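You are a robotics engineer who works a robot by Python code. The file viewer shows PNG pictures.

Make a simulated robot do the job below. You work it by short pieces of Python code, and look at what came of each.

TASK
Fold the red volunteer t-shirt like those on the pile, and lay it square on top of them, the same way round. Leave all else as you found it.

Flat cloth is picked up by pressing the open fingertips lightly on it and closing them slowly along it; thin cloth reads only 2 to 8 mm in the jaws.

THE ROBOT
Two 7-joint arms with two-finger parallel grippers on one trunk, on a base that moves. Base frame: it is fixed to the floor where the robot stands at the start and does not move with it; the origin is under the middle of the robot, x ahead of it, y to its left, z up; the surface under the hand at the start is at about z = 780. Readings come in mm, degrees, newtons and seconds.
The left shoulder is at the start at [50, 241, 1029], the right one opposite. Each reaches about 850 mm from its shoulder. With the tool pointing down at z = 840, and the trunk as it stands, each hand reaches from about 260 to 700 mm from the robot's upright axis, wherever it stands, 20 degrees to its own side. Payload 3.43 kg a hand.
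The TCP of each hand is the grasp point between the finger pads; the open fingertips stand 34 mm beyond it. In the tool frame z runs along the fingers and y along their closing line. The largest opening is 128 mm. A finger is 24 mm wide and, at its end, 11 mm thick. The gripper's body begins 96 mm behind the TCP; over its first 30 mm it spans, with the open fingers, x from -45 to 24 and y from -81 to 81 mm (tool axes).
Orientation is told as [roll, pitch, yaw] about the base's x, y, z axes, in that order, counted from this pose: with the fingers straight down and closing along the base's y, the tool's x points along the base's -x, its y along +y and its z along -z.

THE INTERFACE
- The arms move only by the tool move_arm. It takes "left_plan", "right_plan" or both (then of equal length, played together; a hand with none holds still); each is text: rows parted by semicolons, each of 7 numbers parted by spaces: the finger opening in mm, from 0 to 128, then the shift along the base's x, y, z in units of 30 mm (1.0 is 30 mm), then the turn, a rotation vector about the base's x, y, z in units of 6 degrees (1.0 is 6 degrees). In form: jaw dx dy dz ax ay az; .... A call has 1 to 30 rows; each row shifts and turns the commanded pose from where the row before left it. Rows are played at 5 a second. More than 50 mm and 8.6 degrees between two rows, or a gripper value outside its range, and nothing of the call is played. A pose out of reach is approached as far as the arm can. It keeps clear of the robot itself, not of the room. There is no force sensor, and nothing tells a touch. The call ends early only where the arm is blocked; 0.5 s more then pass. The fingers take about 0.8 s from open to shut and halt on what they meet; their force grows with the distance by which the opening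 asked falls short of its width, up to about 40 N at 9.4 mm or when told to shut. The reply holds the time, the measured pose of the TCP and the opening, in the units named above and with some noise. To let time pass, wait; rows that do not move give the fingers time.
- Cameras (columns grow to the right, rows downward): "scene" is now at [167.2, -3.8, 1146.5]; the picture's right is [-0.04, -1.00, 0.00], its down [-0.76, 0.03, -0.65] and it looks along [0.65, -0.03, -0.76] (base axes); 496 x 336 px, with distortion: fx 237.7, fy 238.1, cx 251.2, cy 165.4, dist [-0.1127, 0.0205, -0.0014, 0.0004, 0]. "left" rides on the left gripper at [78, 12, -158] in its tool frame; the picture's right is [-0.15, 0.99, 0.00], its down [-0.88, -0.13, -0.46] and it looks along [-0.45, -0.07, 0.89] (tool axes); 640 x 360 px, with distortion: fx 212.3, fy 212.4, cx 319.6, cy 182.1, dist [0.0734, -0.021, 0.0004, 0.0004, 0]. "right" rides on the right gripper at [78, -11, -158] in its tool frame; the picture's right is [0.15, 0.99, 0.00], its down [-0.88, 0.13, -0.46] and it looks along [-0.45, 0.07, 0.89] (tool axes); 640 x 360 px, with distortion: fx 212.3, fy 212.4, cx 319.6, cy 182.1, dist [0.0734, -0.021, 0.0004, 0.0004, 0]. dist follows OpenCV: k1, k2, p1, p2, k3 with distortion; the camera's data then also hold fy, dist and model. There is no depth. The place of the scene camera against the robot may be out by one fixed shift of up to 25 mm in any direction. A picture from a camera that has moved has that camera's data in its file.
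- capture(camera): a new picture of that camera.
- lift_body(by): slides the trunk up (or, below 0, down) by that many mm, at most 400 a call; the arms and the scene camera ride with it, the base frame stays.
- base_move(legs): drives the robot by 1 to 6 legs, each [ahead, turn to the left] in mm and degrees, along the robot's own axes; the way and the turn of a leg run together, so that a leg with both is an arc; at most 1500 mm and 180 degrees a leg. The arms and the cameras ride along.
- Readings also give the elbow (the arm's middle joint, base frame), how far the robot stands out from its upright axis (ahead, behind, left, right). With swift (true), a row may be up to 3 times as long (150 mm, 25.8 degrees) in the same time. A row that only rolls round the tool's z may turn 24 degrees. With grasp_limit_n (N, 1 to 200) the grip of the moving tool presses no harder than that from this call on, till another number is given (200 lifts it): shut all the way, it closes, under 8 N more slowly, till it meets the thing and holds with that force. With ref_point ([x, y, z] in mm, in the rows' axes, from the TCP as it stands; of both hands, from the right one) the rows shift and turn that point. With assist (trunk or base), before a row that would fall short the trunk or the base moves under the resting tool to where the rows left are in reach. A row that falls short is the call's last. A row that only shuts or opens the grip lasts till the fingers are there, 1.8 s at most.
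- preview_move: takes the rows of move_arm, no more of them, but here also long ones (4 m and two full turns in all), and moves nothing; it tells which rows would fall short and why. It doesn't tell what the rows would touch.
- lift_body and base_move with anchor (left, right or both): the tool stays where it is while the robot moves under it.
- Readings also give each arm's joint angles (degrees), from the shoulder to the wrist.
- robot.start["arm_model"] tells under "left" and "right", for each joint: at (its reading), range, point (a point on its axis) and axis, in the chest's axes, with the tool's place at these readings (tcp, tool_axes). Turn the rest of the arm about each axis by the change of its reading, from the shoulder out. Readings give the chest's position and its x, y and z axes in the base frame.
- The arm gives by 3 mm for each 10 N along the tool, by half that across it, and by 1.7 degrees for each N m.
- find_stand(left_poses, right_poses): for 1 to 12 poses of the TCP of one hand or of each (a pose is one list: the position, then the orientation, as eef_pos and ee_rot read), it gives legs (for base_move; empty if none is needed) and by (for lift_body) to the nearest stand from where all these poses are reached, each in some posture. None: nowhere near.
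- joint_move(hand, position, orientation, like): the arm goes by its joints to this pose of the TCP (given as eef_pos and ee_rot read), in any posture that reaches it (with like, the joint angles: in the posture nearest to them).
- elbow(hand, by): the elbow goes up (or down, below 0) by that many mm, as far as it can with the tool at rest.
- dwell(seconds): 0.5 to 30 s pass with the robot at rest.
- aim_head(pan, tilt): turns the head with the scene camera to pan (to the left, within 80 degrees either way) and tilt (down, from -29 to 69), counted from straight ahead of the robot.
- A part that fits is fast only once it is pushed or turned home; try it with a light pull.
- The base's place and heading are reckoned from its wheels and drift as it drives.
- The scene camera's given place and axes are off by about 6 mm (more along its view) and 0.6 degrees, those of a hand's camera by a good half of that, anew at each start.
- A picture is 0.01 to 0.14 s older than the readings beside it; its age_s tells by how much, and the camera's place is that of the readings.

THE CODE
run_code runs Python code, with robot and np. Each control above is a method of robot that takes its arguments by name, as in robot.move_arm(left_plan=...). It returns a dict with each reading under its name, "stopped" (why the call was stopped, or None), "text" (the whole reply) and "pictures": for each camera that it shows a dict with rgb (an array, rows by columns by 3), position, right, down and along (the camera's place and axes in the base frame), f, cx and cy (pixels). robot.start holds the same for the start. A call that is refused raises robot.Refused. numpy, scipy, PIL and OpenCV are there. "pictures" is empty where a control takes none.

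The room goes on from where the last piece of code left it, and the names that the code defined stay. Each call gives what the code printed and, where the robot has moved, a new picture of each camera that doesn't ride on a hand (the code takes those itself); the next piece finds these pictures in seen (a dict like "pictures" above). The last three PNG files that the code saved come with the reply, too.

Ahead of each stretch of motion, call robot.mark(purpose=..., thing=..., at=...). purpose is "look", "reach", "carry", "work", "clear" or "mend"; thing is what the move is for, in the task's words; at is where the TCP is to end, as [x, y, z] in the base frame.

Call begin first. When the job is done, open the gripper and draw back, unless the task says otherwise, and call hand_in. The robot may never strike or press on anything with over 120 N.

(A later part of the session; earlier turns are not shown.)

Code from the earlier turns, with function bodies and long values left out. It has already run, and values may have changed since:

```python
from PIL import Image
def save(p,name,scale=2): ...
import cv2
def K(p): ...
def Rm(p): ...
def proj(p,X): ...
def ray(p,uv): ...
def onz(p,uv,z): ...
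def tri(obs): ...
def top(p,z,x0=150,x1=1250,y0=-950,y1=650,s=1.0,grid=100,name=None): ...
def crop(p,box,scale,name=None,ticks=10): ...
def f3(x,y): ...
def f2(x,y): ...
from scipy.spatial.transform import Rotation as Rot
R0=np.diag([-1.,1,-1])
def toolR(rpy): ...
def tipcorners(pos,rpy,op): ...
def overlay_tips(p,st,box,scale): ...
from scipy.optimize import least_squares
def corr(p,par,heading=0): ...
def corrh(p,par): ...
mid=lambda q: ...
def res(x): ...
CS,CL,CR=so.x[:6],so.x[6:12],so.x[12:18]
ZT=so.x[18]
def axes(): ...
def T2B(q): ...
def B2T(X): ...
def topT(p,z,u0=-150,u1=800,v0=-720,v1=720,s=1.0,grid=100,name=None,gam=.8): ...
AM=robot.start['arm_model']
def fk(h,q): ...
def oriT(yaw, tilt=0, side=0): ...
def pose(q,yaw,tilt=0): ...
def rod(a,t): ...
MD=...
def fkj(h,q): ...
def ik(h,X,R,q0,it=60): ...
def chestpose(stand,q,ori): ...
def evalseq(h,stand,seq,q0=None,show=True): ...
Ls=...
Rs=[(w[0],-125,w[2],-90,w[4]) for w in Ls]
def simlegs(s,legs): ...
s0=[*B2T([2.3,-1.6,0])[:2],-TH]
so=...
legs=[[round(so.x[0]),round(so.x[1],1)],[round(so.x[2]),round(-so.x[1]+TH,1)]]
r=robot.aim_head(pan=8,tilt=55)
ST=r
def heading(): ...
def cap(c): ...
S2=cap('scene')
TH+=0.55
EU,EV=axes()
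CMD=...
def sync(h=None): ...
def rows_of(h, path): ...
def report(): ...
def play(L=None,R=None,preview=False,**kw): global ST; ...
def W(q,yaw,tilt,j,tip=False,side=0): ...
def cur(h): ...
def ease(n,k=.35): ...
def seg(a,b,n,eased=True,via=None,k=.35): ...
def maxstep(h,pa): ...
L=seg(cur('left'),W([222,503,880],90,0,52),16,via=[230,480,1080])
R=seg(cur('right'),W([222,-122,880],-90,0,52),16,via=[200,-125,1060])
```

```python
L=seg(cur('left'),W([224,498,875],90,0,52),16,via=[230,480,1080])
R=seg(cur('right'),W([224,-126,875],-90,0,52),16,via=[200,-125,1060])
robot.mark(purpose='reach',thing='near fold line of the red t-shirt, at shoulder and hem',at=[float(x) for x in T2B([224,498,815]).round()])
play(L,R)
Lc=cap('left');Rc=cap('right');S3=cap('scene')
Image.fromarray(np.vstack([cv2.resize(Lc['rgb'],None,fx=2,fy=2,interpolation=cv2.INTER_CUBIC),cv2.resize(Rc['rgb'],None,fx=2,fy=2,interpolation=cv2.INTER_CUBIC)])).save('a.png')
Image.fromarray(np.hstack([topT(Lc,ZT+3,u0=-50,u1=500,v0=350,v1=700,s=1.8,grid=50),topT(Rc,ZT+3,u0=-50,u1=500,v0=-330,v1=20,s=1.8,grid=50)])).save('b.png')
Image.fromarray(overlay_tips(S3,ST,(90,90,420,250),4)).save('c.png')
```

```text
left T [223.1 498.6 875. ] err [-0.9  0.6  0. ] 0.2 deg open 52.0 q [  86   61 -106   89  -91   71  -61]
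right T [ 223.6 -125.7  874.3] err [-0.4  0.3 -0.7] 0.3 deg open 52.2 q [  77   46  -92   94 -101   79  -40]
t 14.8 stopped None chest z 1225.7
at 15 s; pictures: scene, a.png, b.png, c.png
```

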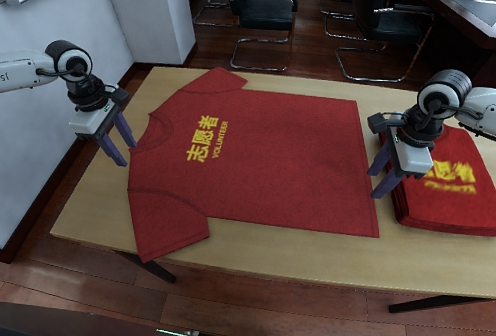

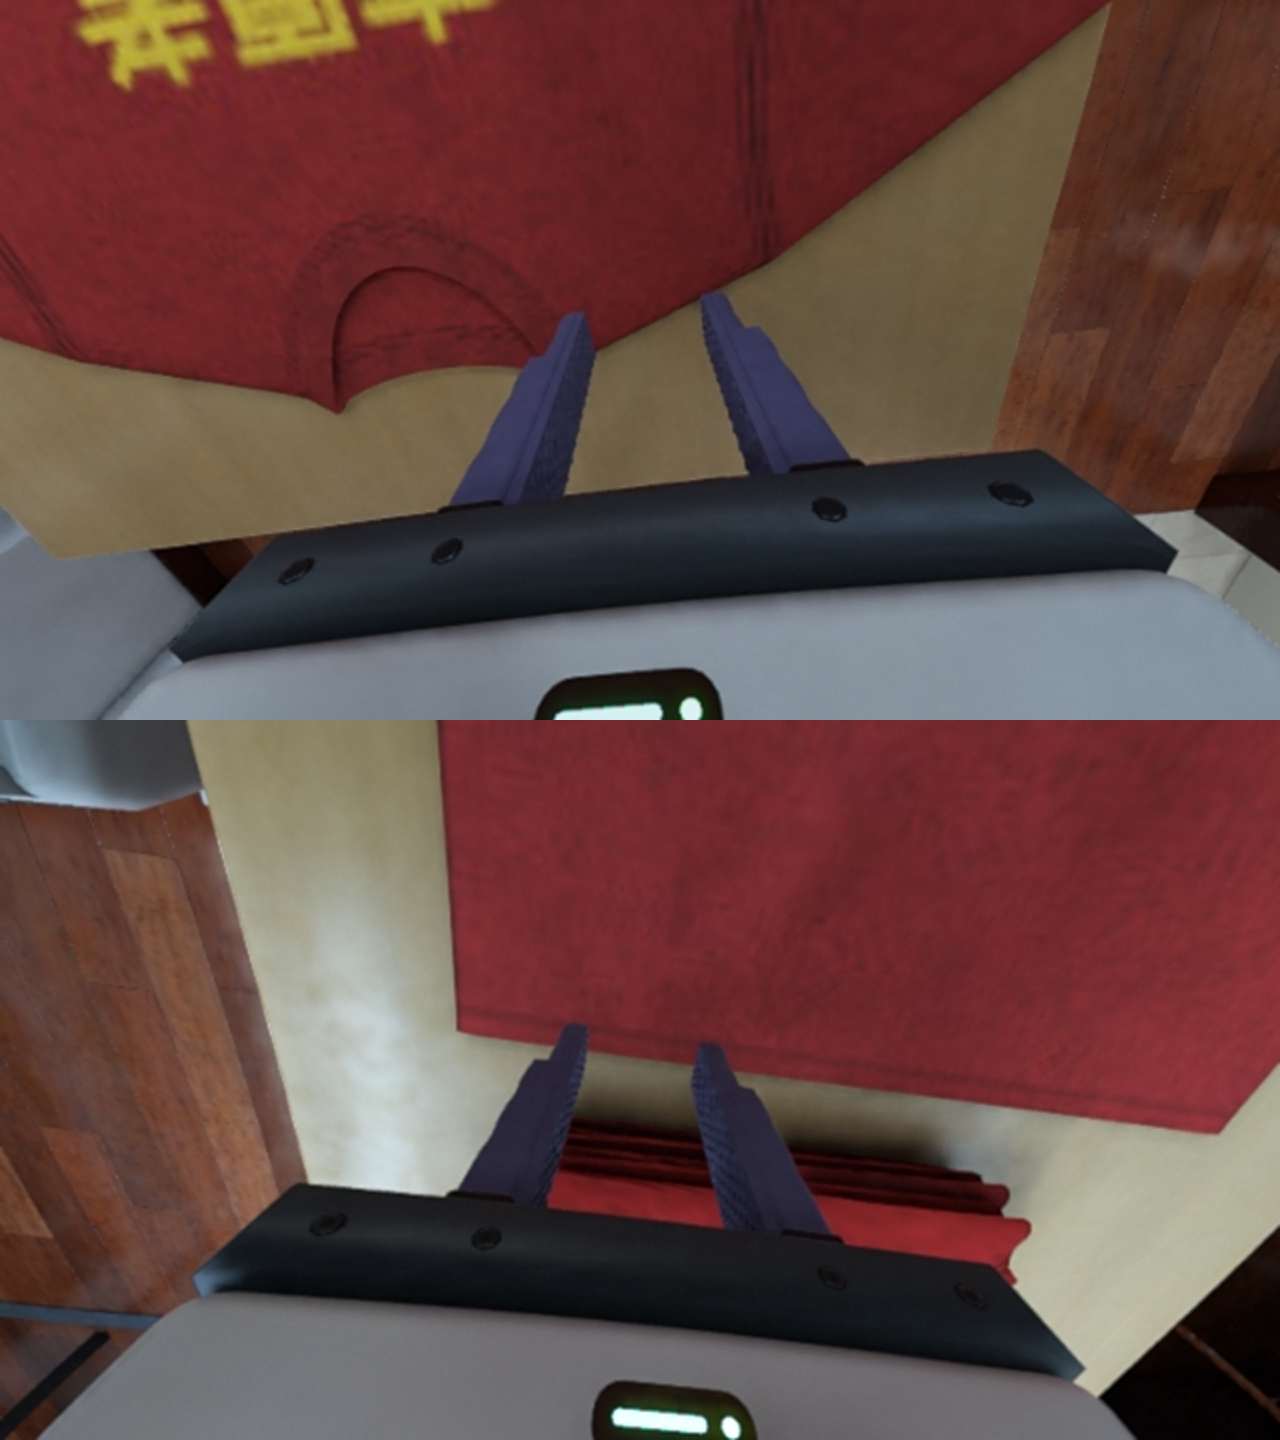

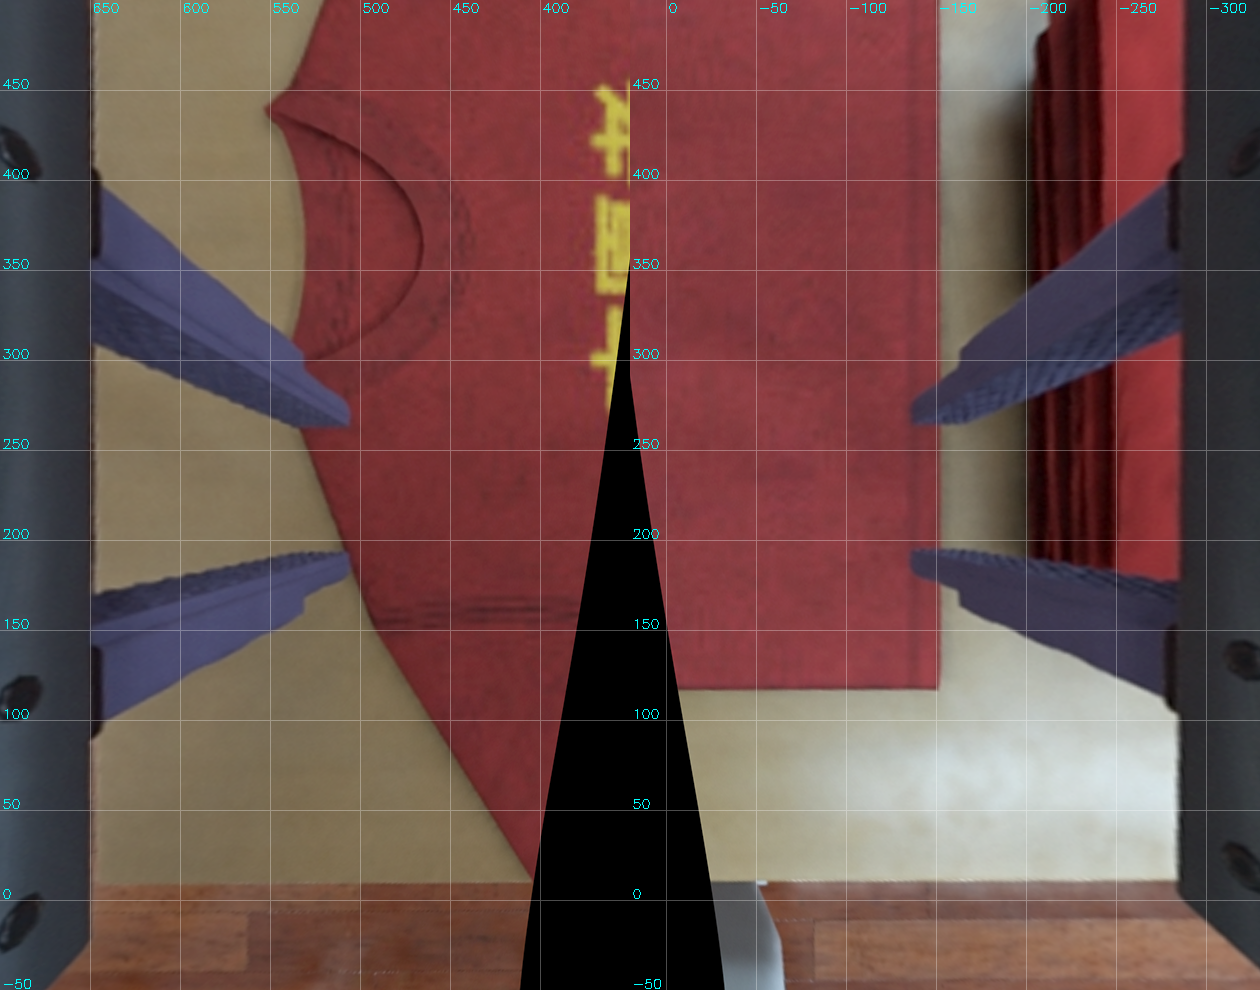

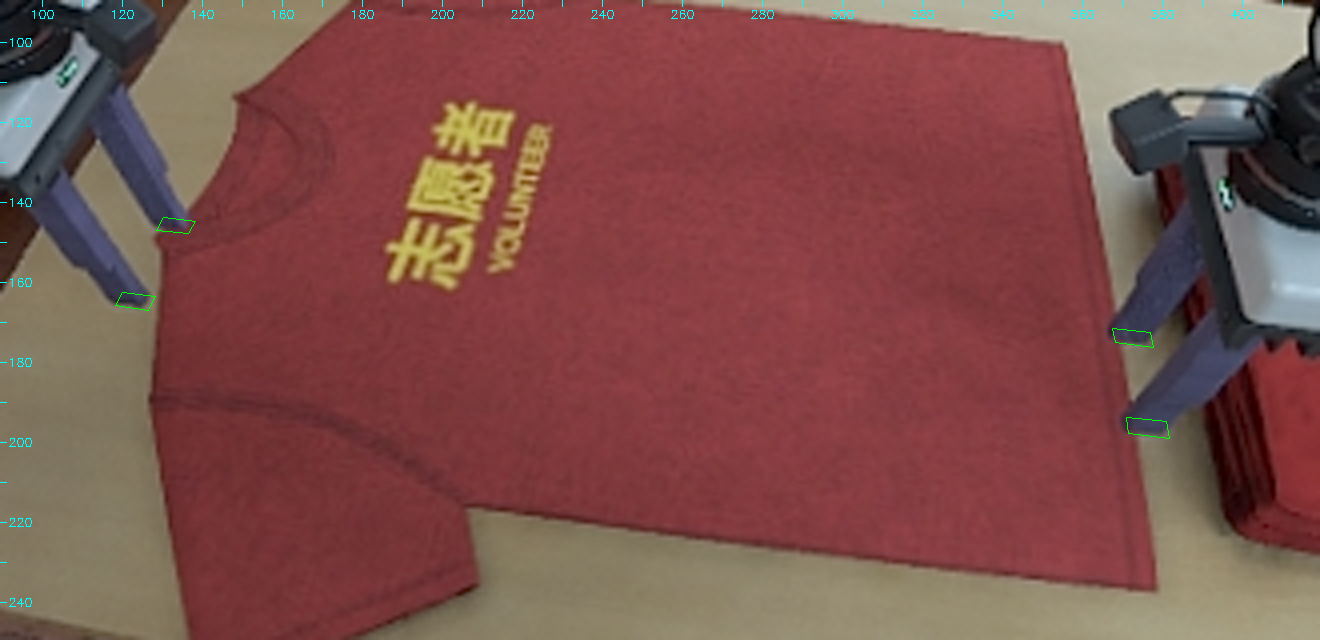

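```python
L=seg(cur('left'),W([226,495,814],90,0,56),7);R=seg(cur('right'),W([226,-131,814],-90,0,56),7)
L=[(p,r,56) for p,r,j in L];R=[(p,r,56) for p,r,j in R]
play(L,R)
def hands(name='a.png',s=2,box=None):
    global Lc,Rc
    Lc=cap('left');Rc=cap('right')
    if box: im=np.vstack([crop(Lc,box,s,ticks=20),crop(Rc,box,s,ticks=20)])
    else: im=np.vstack([crop(Lc,(0,0,640,260),s,ticks=20),crop(Rc,(0,0,640,260),s,ticks=20)])
    Image.fromarray(im).save(name)
hands(s=5,box=(200,100,440,200))
for i in range(3):
    r=robot.capture(camera='left');print(r.get('left_eef_pos'),r.get('right_eef_pos'))
```

```text
left T [226.6 496.5 816.3] err [0.6 1.5 2.3] 0.2 deg open 56.0 q [  79   57 -107   83  -93   64  -62]
right T [ 223.5 -130.9  817.2] err [-2.5  0.1  3.2] 0.3 deg open 56.2 q [  71   44  -94   88 -104   72  -43]
t 16.5 stopped None chest z 1225.7
None None
None None
None None
at 17 s; pictures: scene, a.png
```

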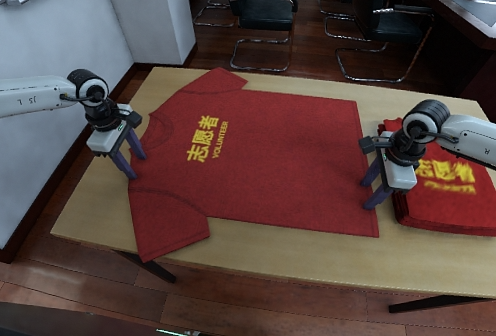

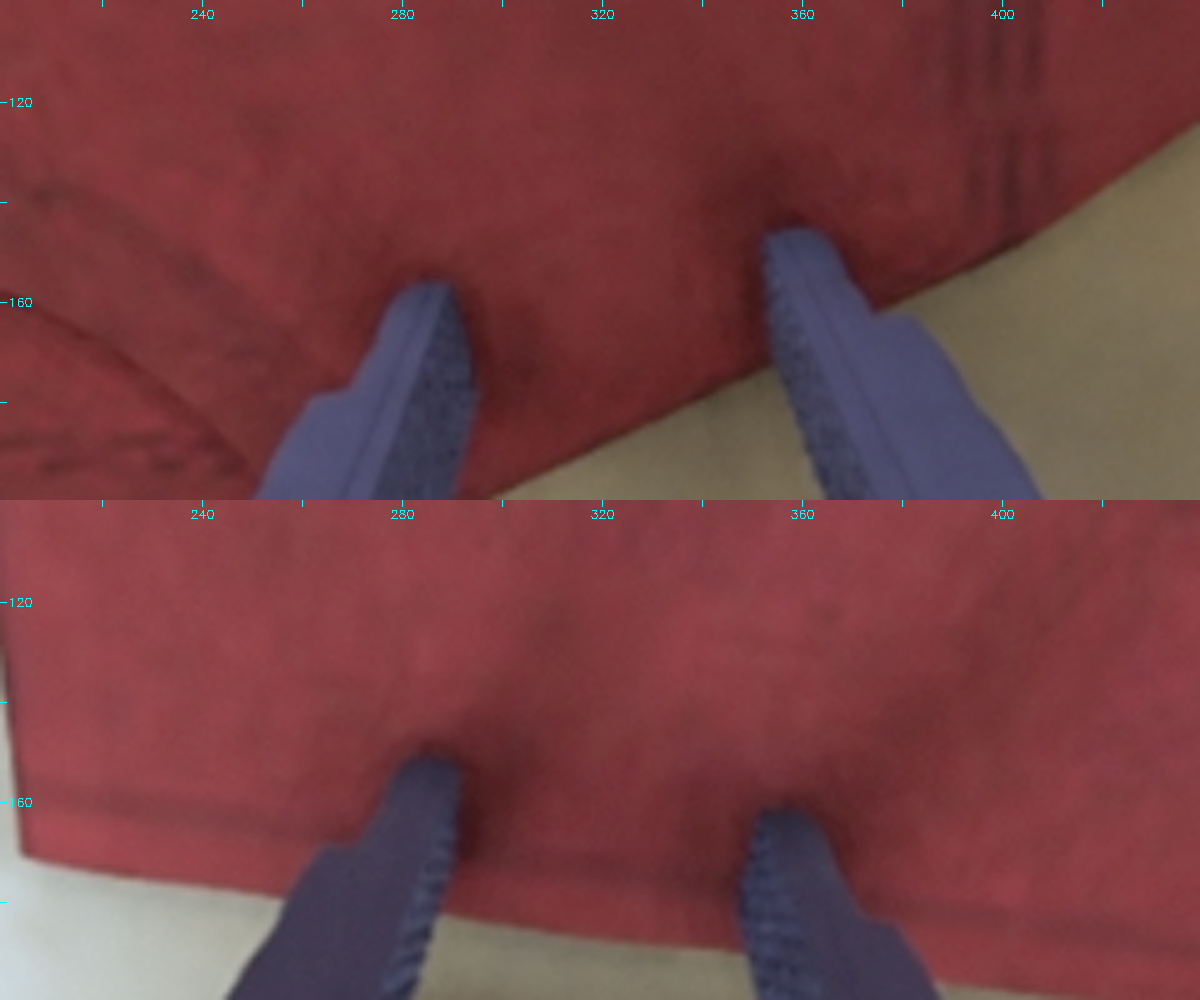

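```python
def closing(h,j0,step=5):
    c=cur(h);js=list(np.arange(j0-step,3,-step))+[0,0]
    return [(c[0],c[1],float(j)) for j in js]
play(closing('left',56),closing('right',56))
hands(s=3,box=(110,40,530,240))
S=cap('scene');crop(S,(60,50,440,280),4,'b.png')
```

```text
left T [226.8 493.6 816.8] err [ 0.8 -1.4  2.8] 0.5 deg open 5.2 q [  79   57 -106   83  -93   64  -62]
right T [ 226.5 -130.   817. ] err [0.5 1.  3. ] 0.3 deg open 4.3 q [  71   43  -94   88 -104   73  -43]
t 50.3 stopped None chest z 1225.4
at 50 s; pictures: scene, a.png, b.png
```

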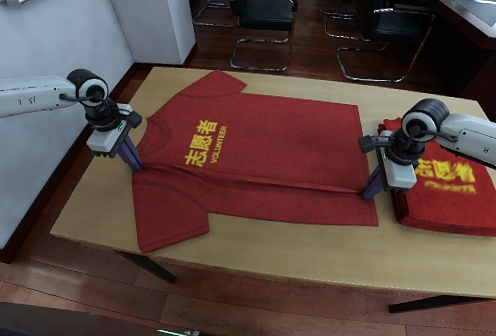

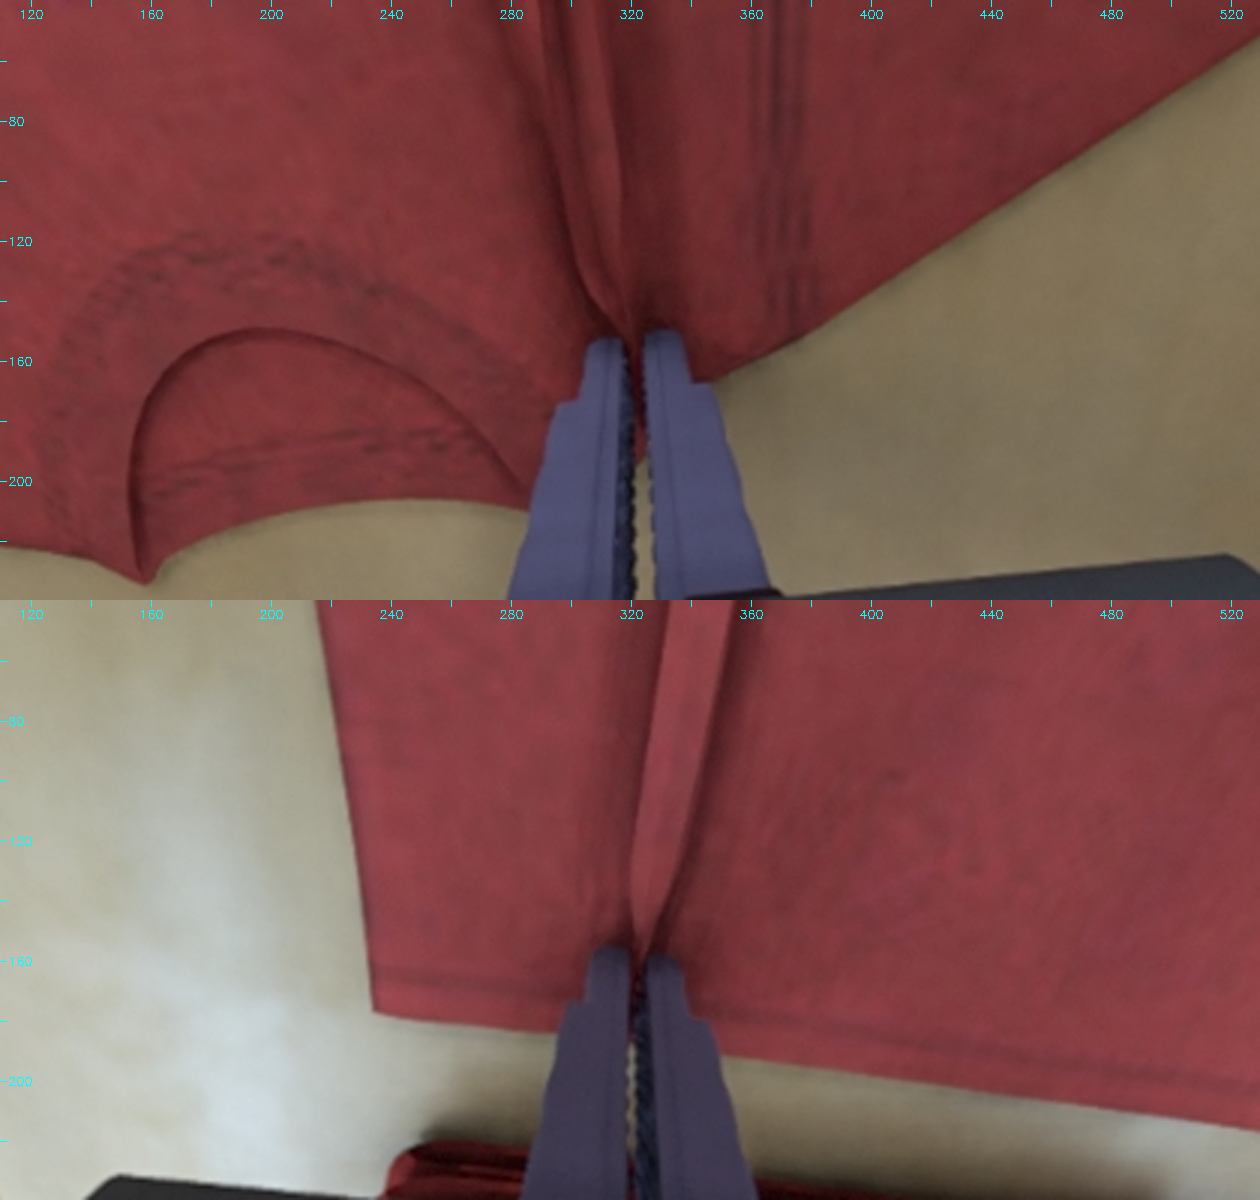

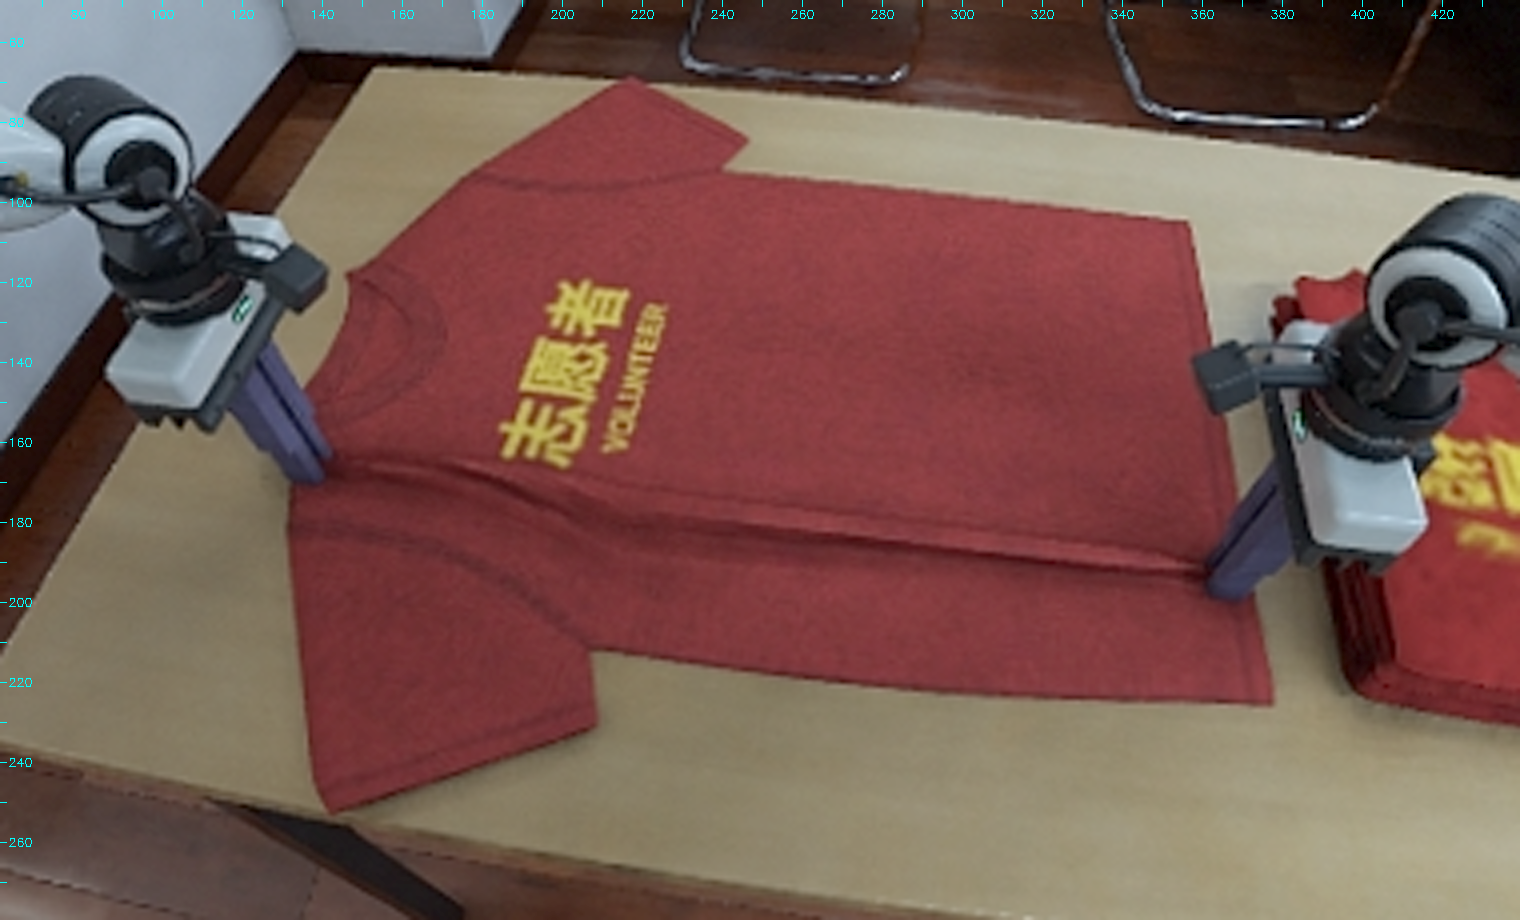

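```python
robot.mark(purpose='work',thing='fold the near side and sleeve of the red t-shirt under',at=[float(x) for x in T2B([90,497,830]).round()])
L=seg(cur('left'),W([285,497,945],90,0,0),8,via=[235,496,880]);R=seg(cur('right'),W([285,-134,945],-90,0,0),8,via=[235,-132,880])
play(L,R)
hands(s=2)
S=cap('scene');crop(S,(20,20,470,300),3,'b.png')
```

```text
left T [284.8 496.7 944.3] err [-0.2 -0.3 -0.7] 0.4 deg open 5.1 q [  93   52 -102   75  -85   80  -68]
right T [ 285.  -133.4  944. ] err [ 0.   0.6 -1. ] 0.2 deg open 4.3 q [ 84  40 -89  80 -94  87 -50]
t 52.4 stopped None chest z 1223.3
at 53 s; pictures: scene, a.png, b.png
```

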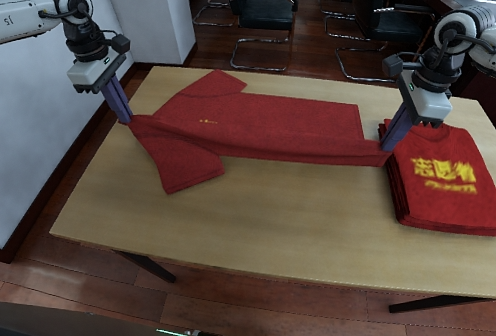

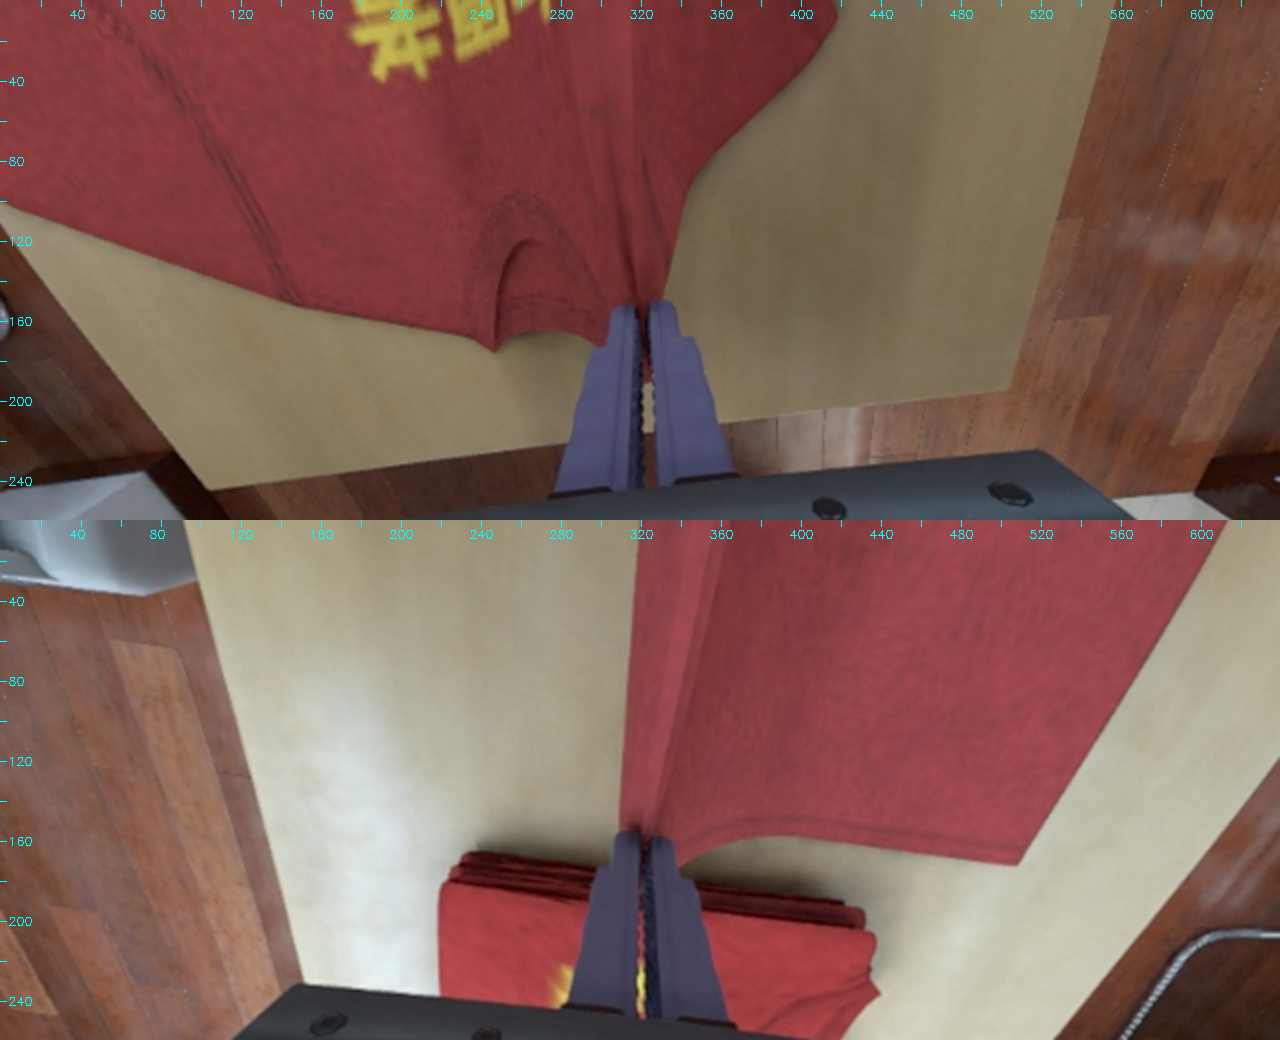

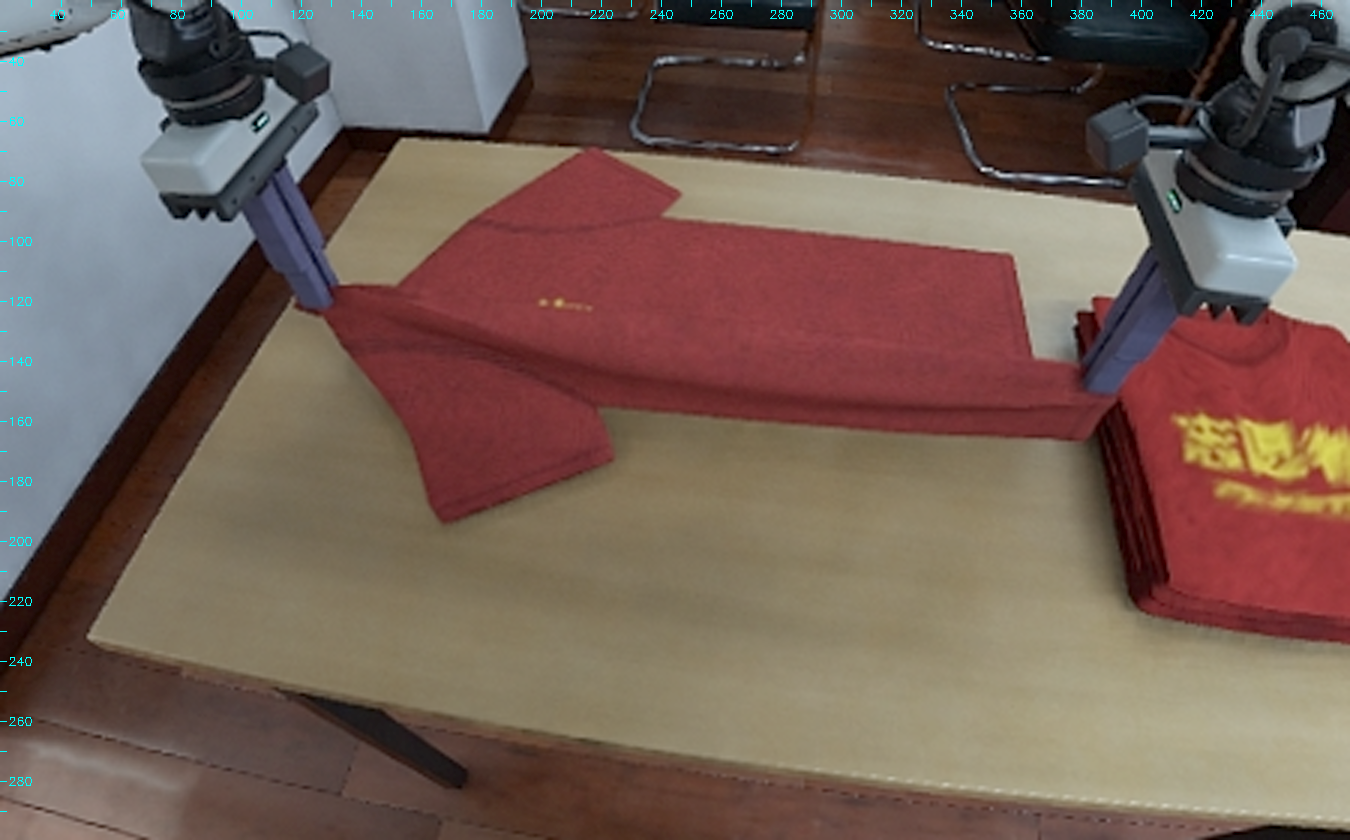

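```python
L=seg(cur('left'),W([375,500,1075],90,0,0),8);R=seg(cur('right'),W([375,-137,1075],-90,0,0),8)
play(L,R)
hands(s=2)
S=cap('scene');crop(S,(20,0,490,280),3,'b.png')
```

```text
left T [ 375.7  499.  1075. ] err [ 0.7 -1.   0. ] 0.2 deg open 5.1 q [101  27 -98  27 -83  97 -90]
right T [ 374.1 -136.2 1073.4] err [-0.9  0.8 -1.6] 0.2 deg open 4.3 q [ 97  20 -86  39 -91  99 -71]
t 55.0 stopped None chest z 1223.3
at 56 s; pictures: scene, a.png, b.png
```

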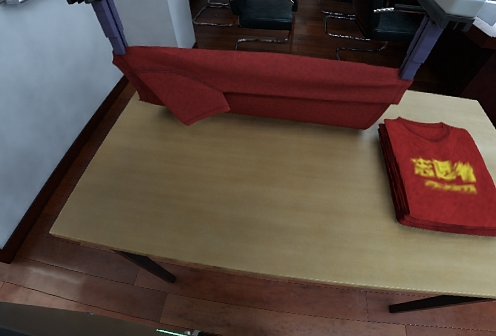

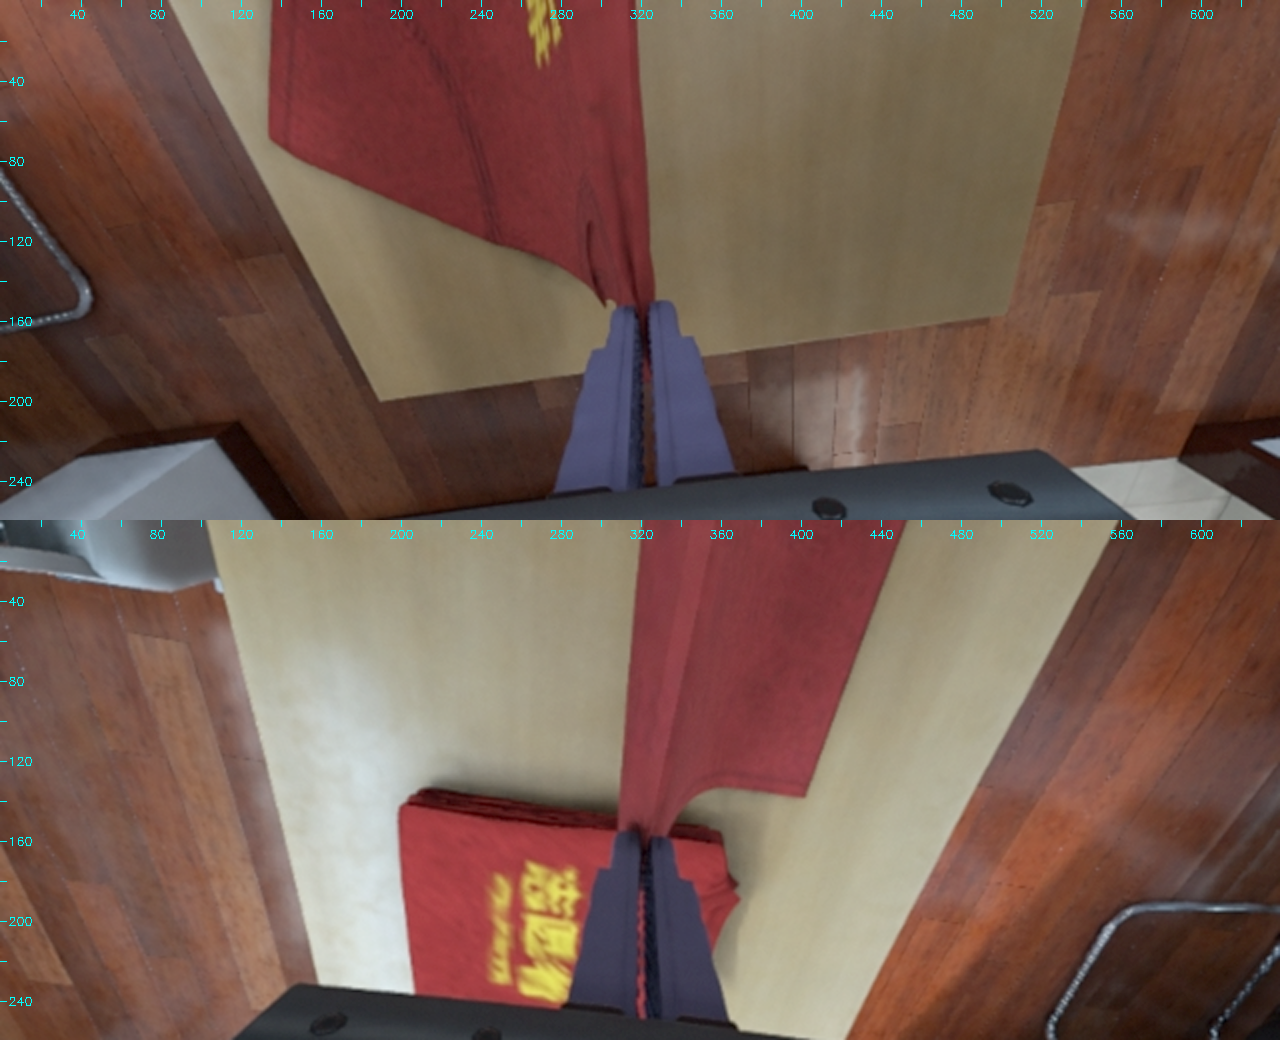

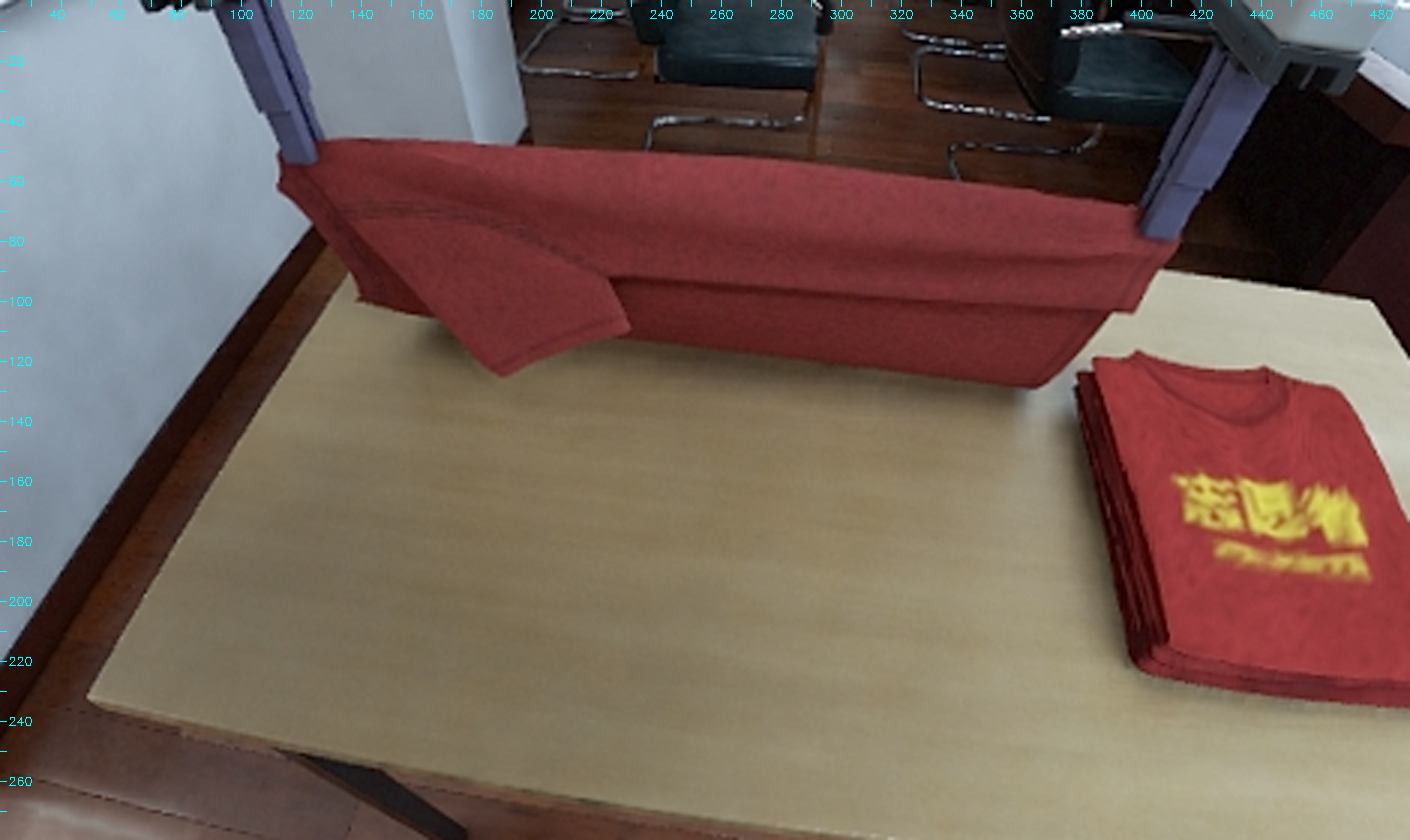

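```python
def onu(p,uv,u):
    d=ray(p,uv)[0];t=(u-B2T(p['position'])[0])/(d@EU);return B2T(p['position']+d*t)
print(onu(S,(188,125),365).round(),onu(S,(300,97),365).round(),onu(S,(270,52),375).round())
from scipy.interpolate import PchipInterpolator
def curve(keys,n,k=.25,tip=True):
    # keys: rows of (u,v,z,yaw,tilt,jaw) for the fingertips, first = present pose; evenly paced along the path
    a=np.array(keys,float);s=np.r_[0,np.cumsum(np.linalg.norm(np.diff(a[:,:3],axis=0),axis=1))];f=PchipInterpolator(s/s[-1],a)
    return [W(w[:3],w[3],w[4],float(w[5]),tip=tip) for w in f(ease(n,k))]
prof=[(375,1041,0),(348,998,4),(270,925,11),(185,852,18),(120,808,23),(85,795,25)]
L=curve([(u,500,z,90,t,0) for u,z,t in prof],22);R=curve([(u,-137,z,-90,t,0) for u,z,t in prof],22)
print(maxstep('left',L));play(L,R,preview=True)
play(L,R)
hands(s=2)
S=cap('scene');crop(S,(20,60,490,330),3,'b.png');topT(S,ZT+3,name='c.png')
```

```text
[365. 381. 823.] [365.  78. 958.] [ 375.  156. 1058.]
(np.float64(22.5), np.float64(1.5))
every row is in reach
left T [ 71.1 498.9 825.4] err [ 0.5 -1.1 -0.4] 0.3 deg open 5.0 q [  72   94 -117  131 -150   43  -24]
right T [  70.5 -137.   825.3] err [-0.1  0.  -0.5] 0.4 deg open 4.2 q [  58   68 -105  138 -160   68   -2]
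t 60.6 stopped None chest z 1222.0
at 61 s; pictures: scene, a.png, b.png, c.png
```

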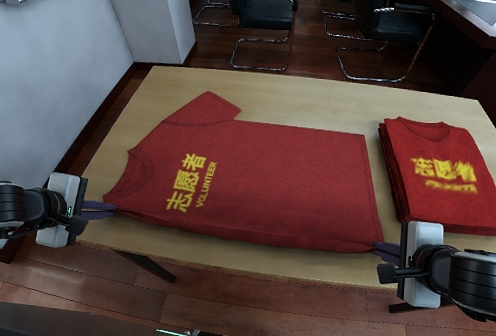

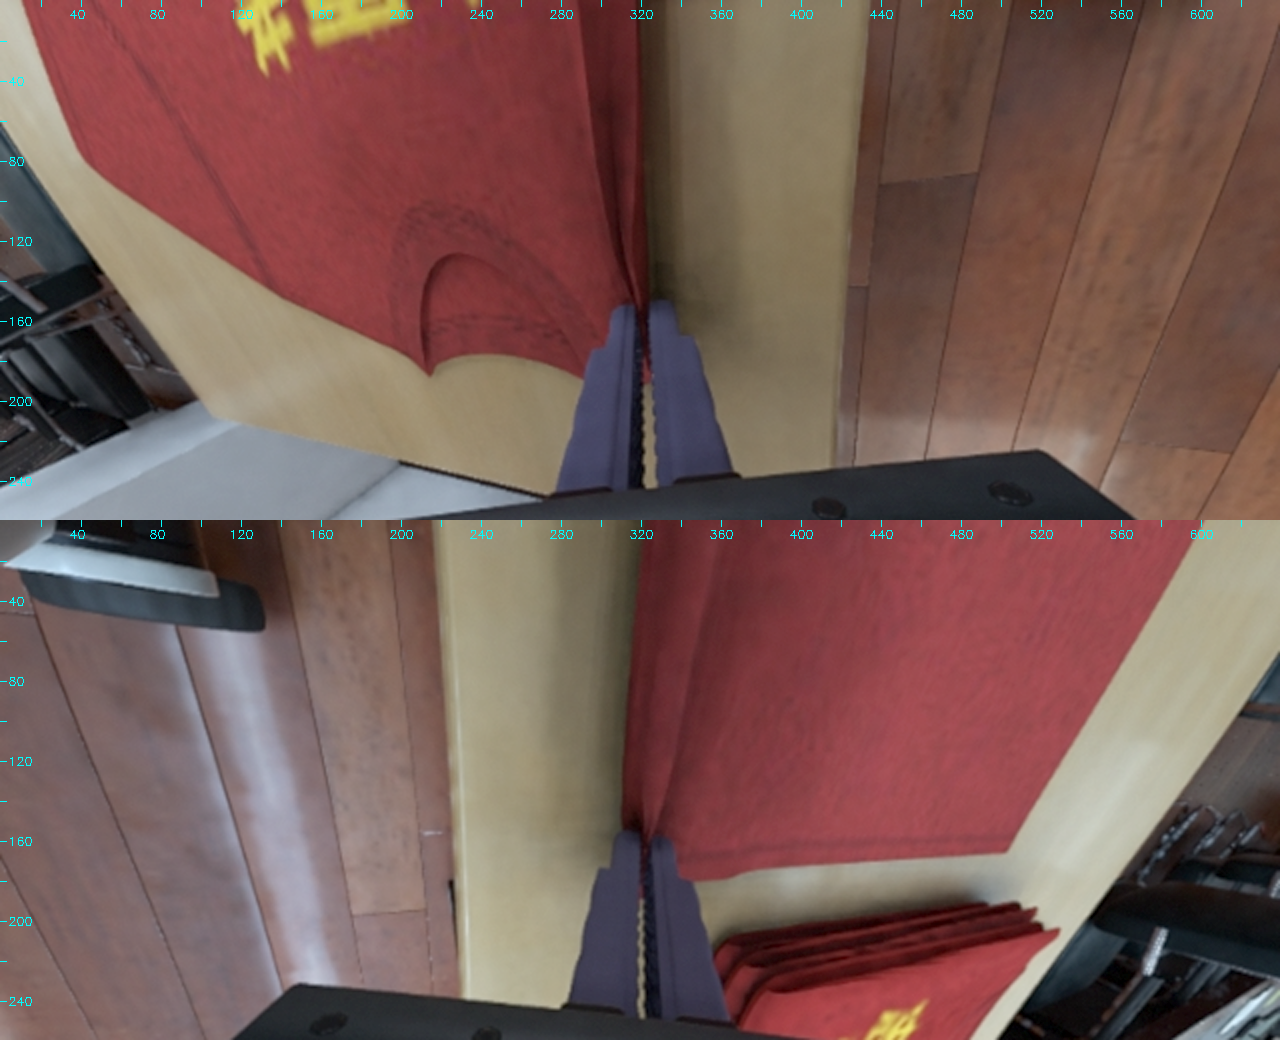

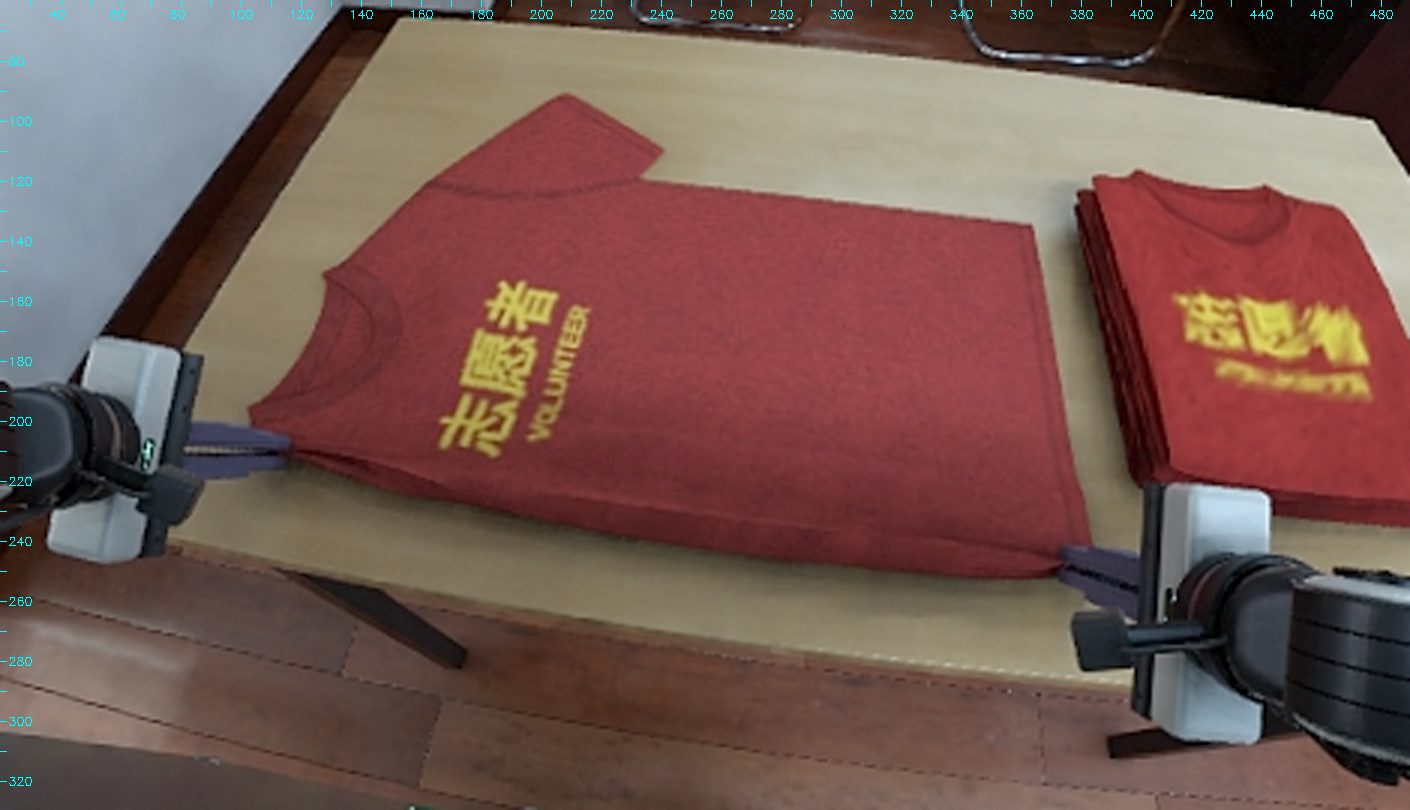

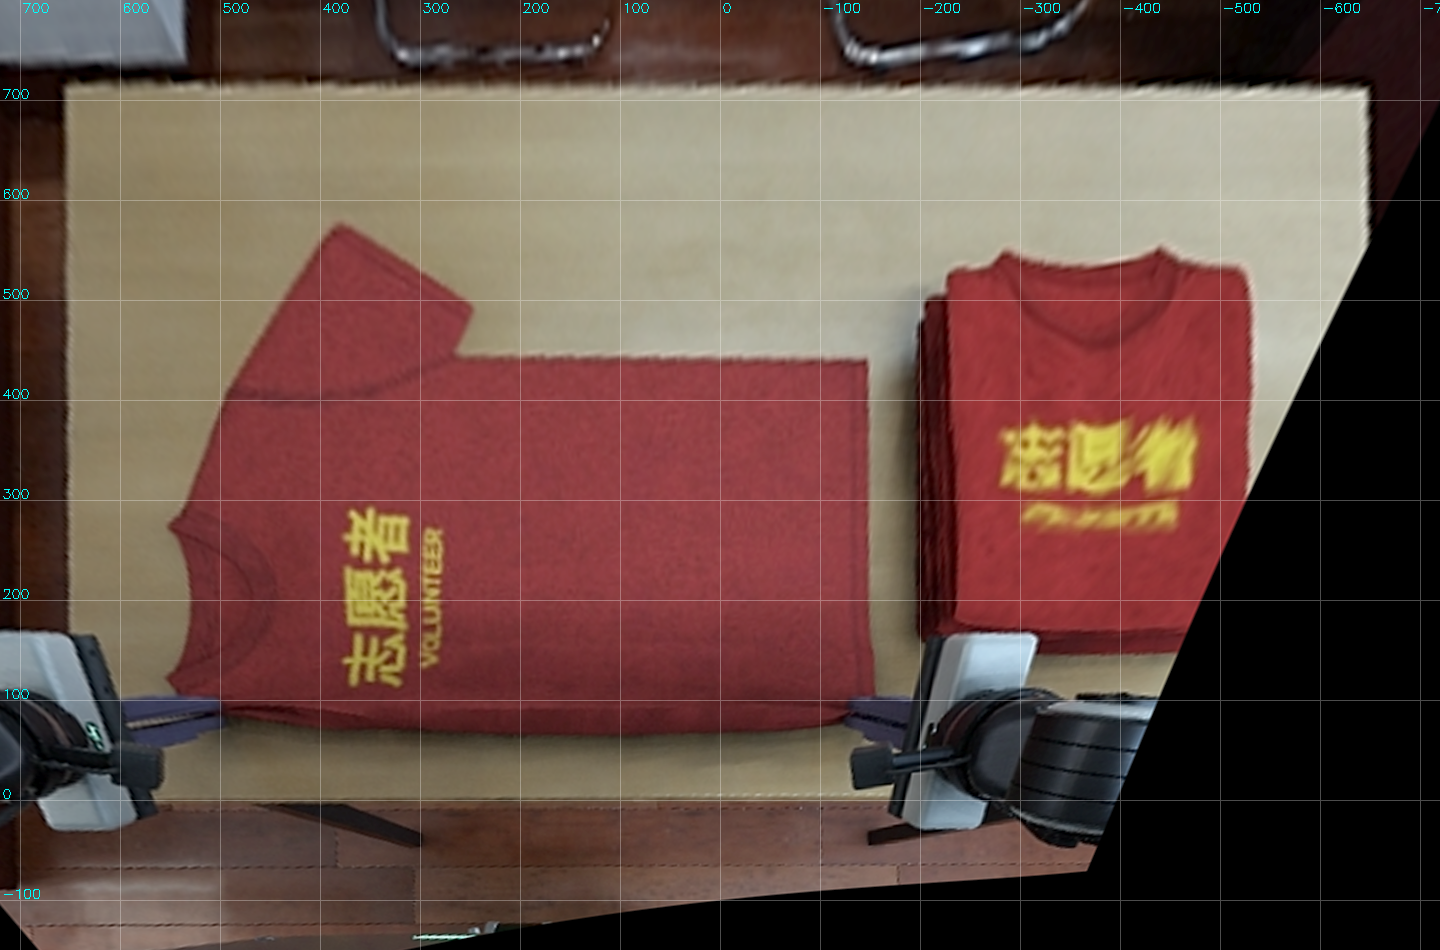

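```python
robot.mark(purpose='clear',thing='near fold of the red t-shirt',at=[float(x) for x in T2B([62,500,870]).round()])
rel=[(84.5,796,25,18),(84,797.5,25,32),(83,799,24.5,32),(80,802,24,32),(75,812,22,32),(72,828,19,32),(74,845,16,32)]
play([W([u,499,z],90,t,j,tip=True) for u,z,t,j in rel],[W([u,-136,z],-90,t,j,tip=True) for u,z,t,j in rel])
S=cap('scene');topT(S,ZT+5,u0=-20,u1=620,v0=-250,v1=650,s=1.6,grid=50,name='c.png');hands(s=2)
```

```text
left T [ 63.9 498.2 877.8] err [-0.8 -0.8  0.1] 0.2 deg open 31.6 q [  76   97 -105  134 -122   57  -43]
right T [  65.9 -135.9  877.2] err [ 1.2  0.1 -0.5] 0.3 deg open 32.0 q [  70   71 -100  142 -134   74  -12]
t 62.5 stopped None chest z 1222.4
at 62 s; pictures: scene, c.png, a.png
```

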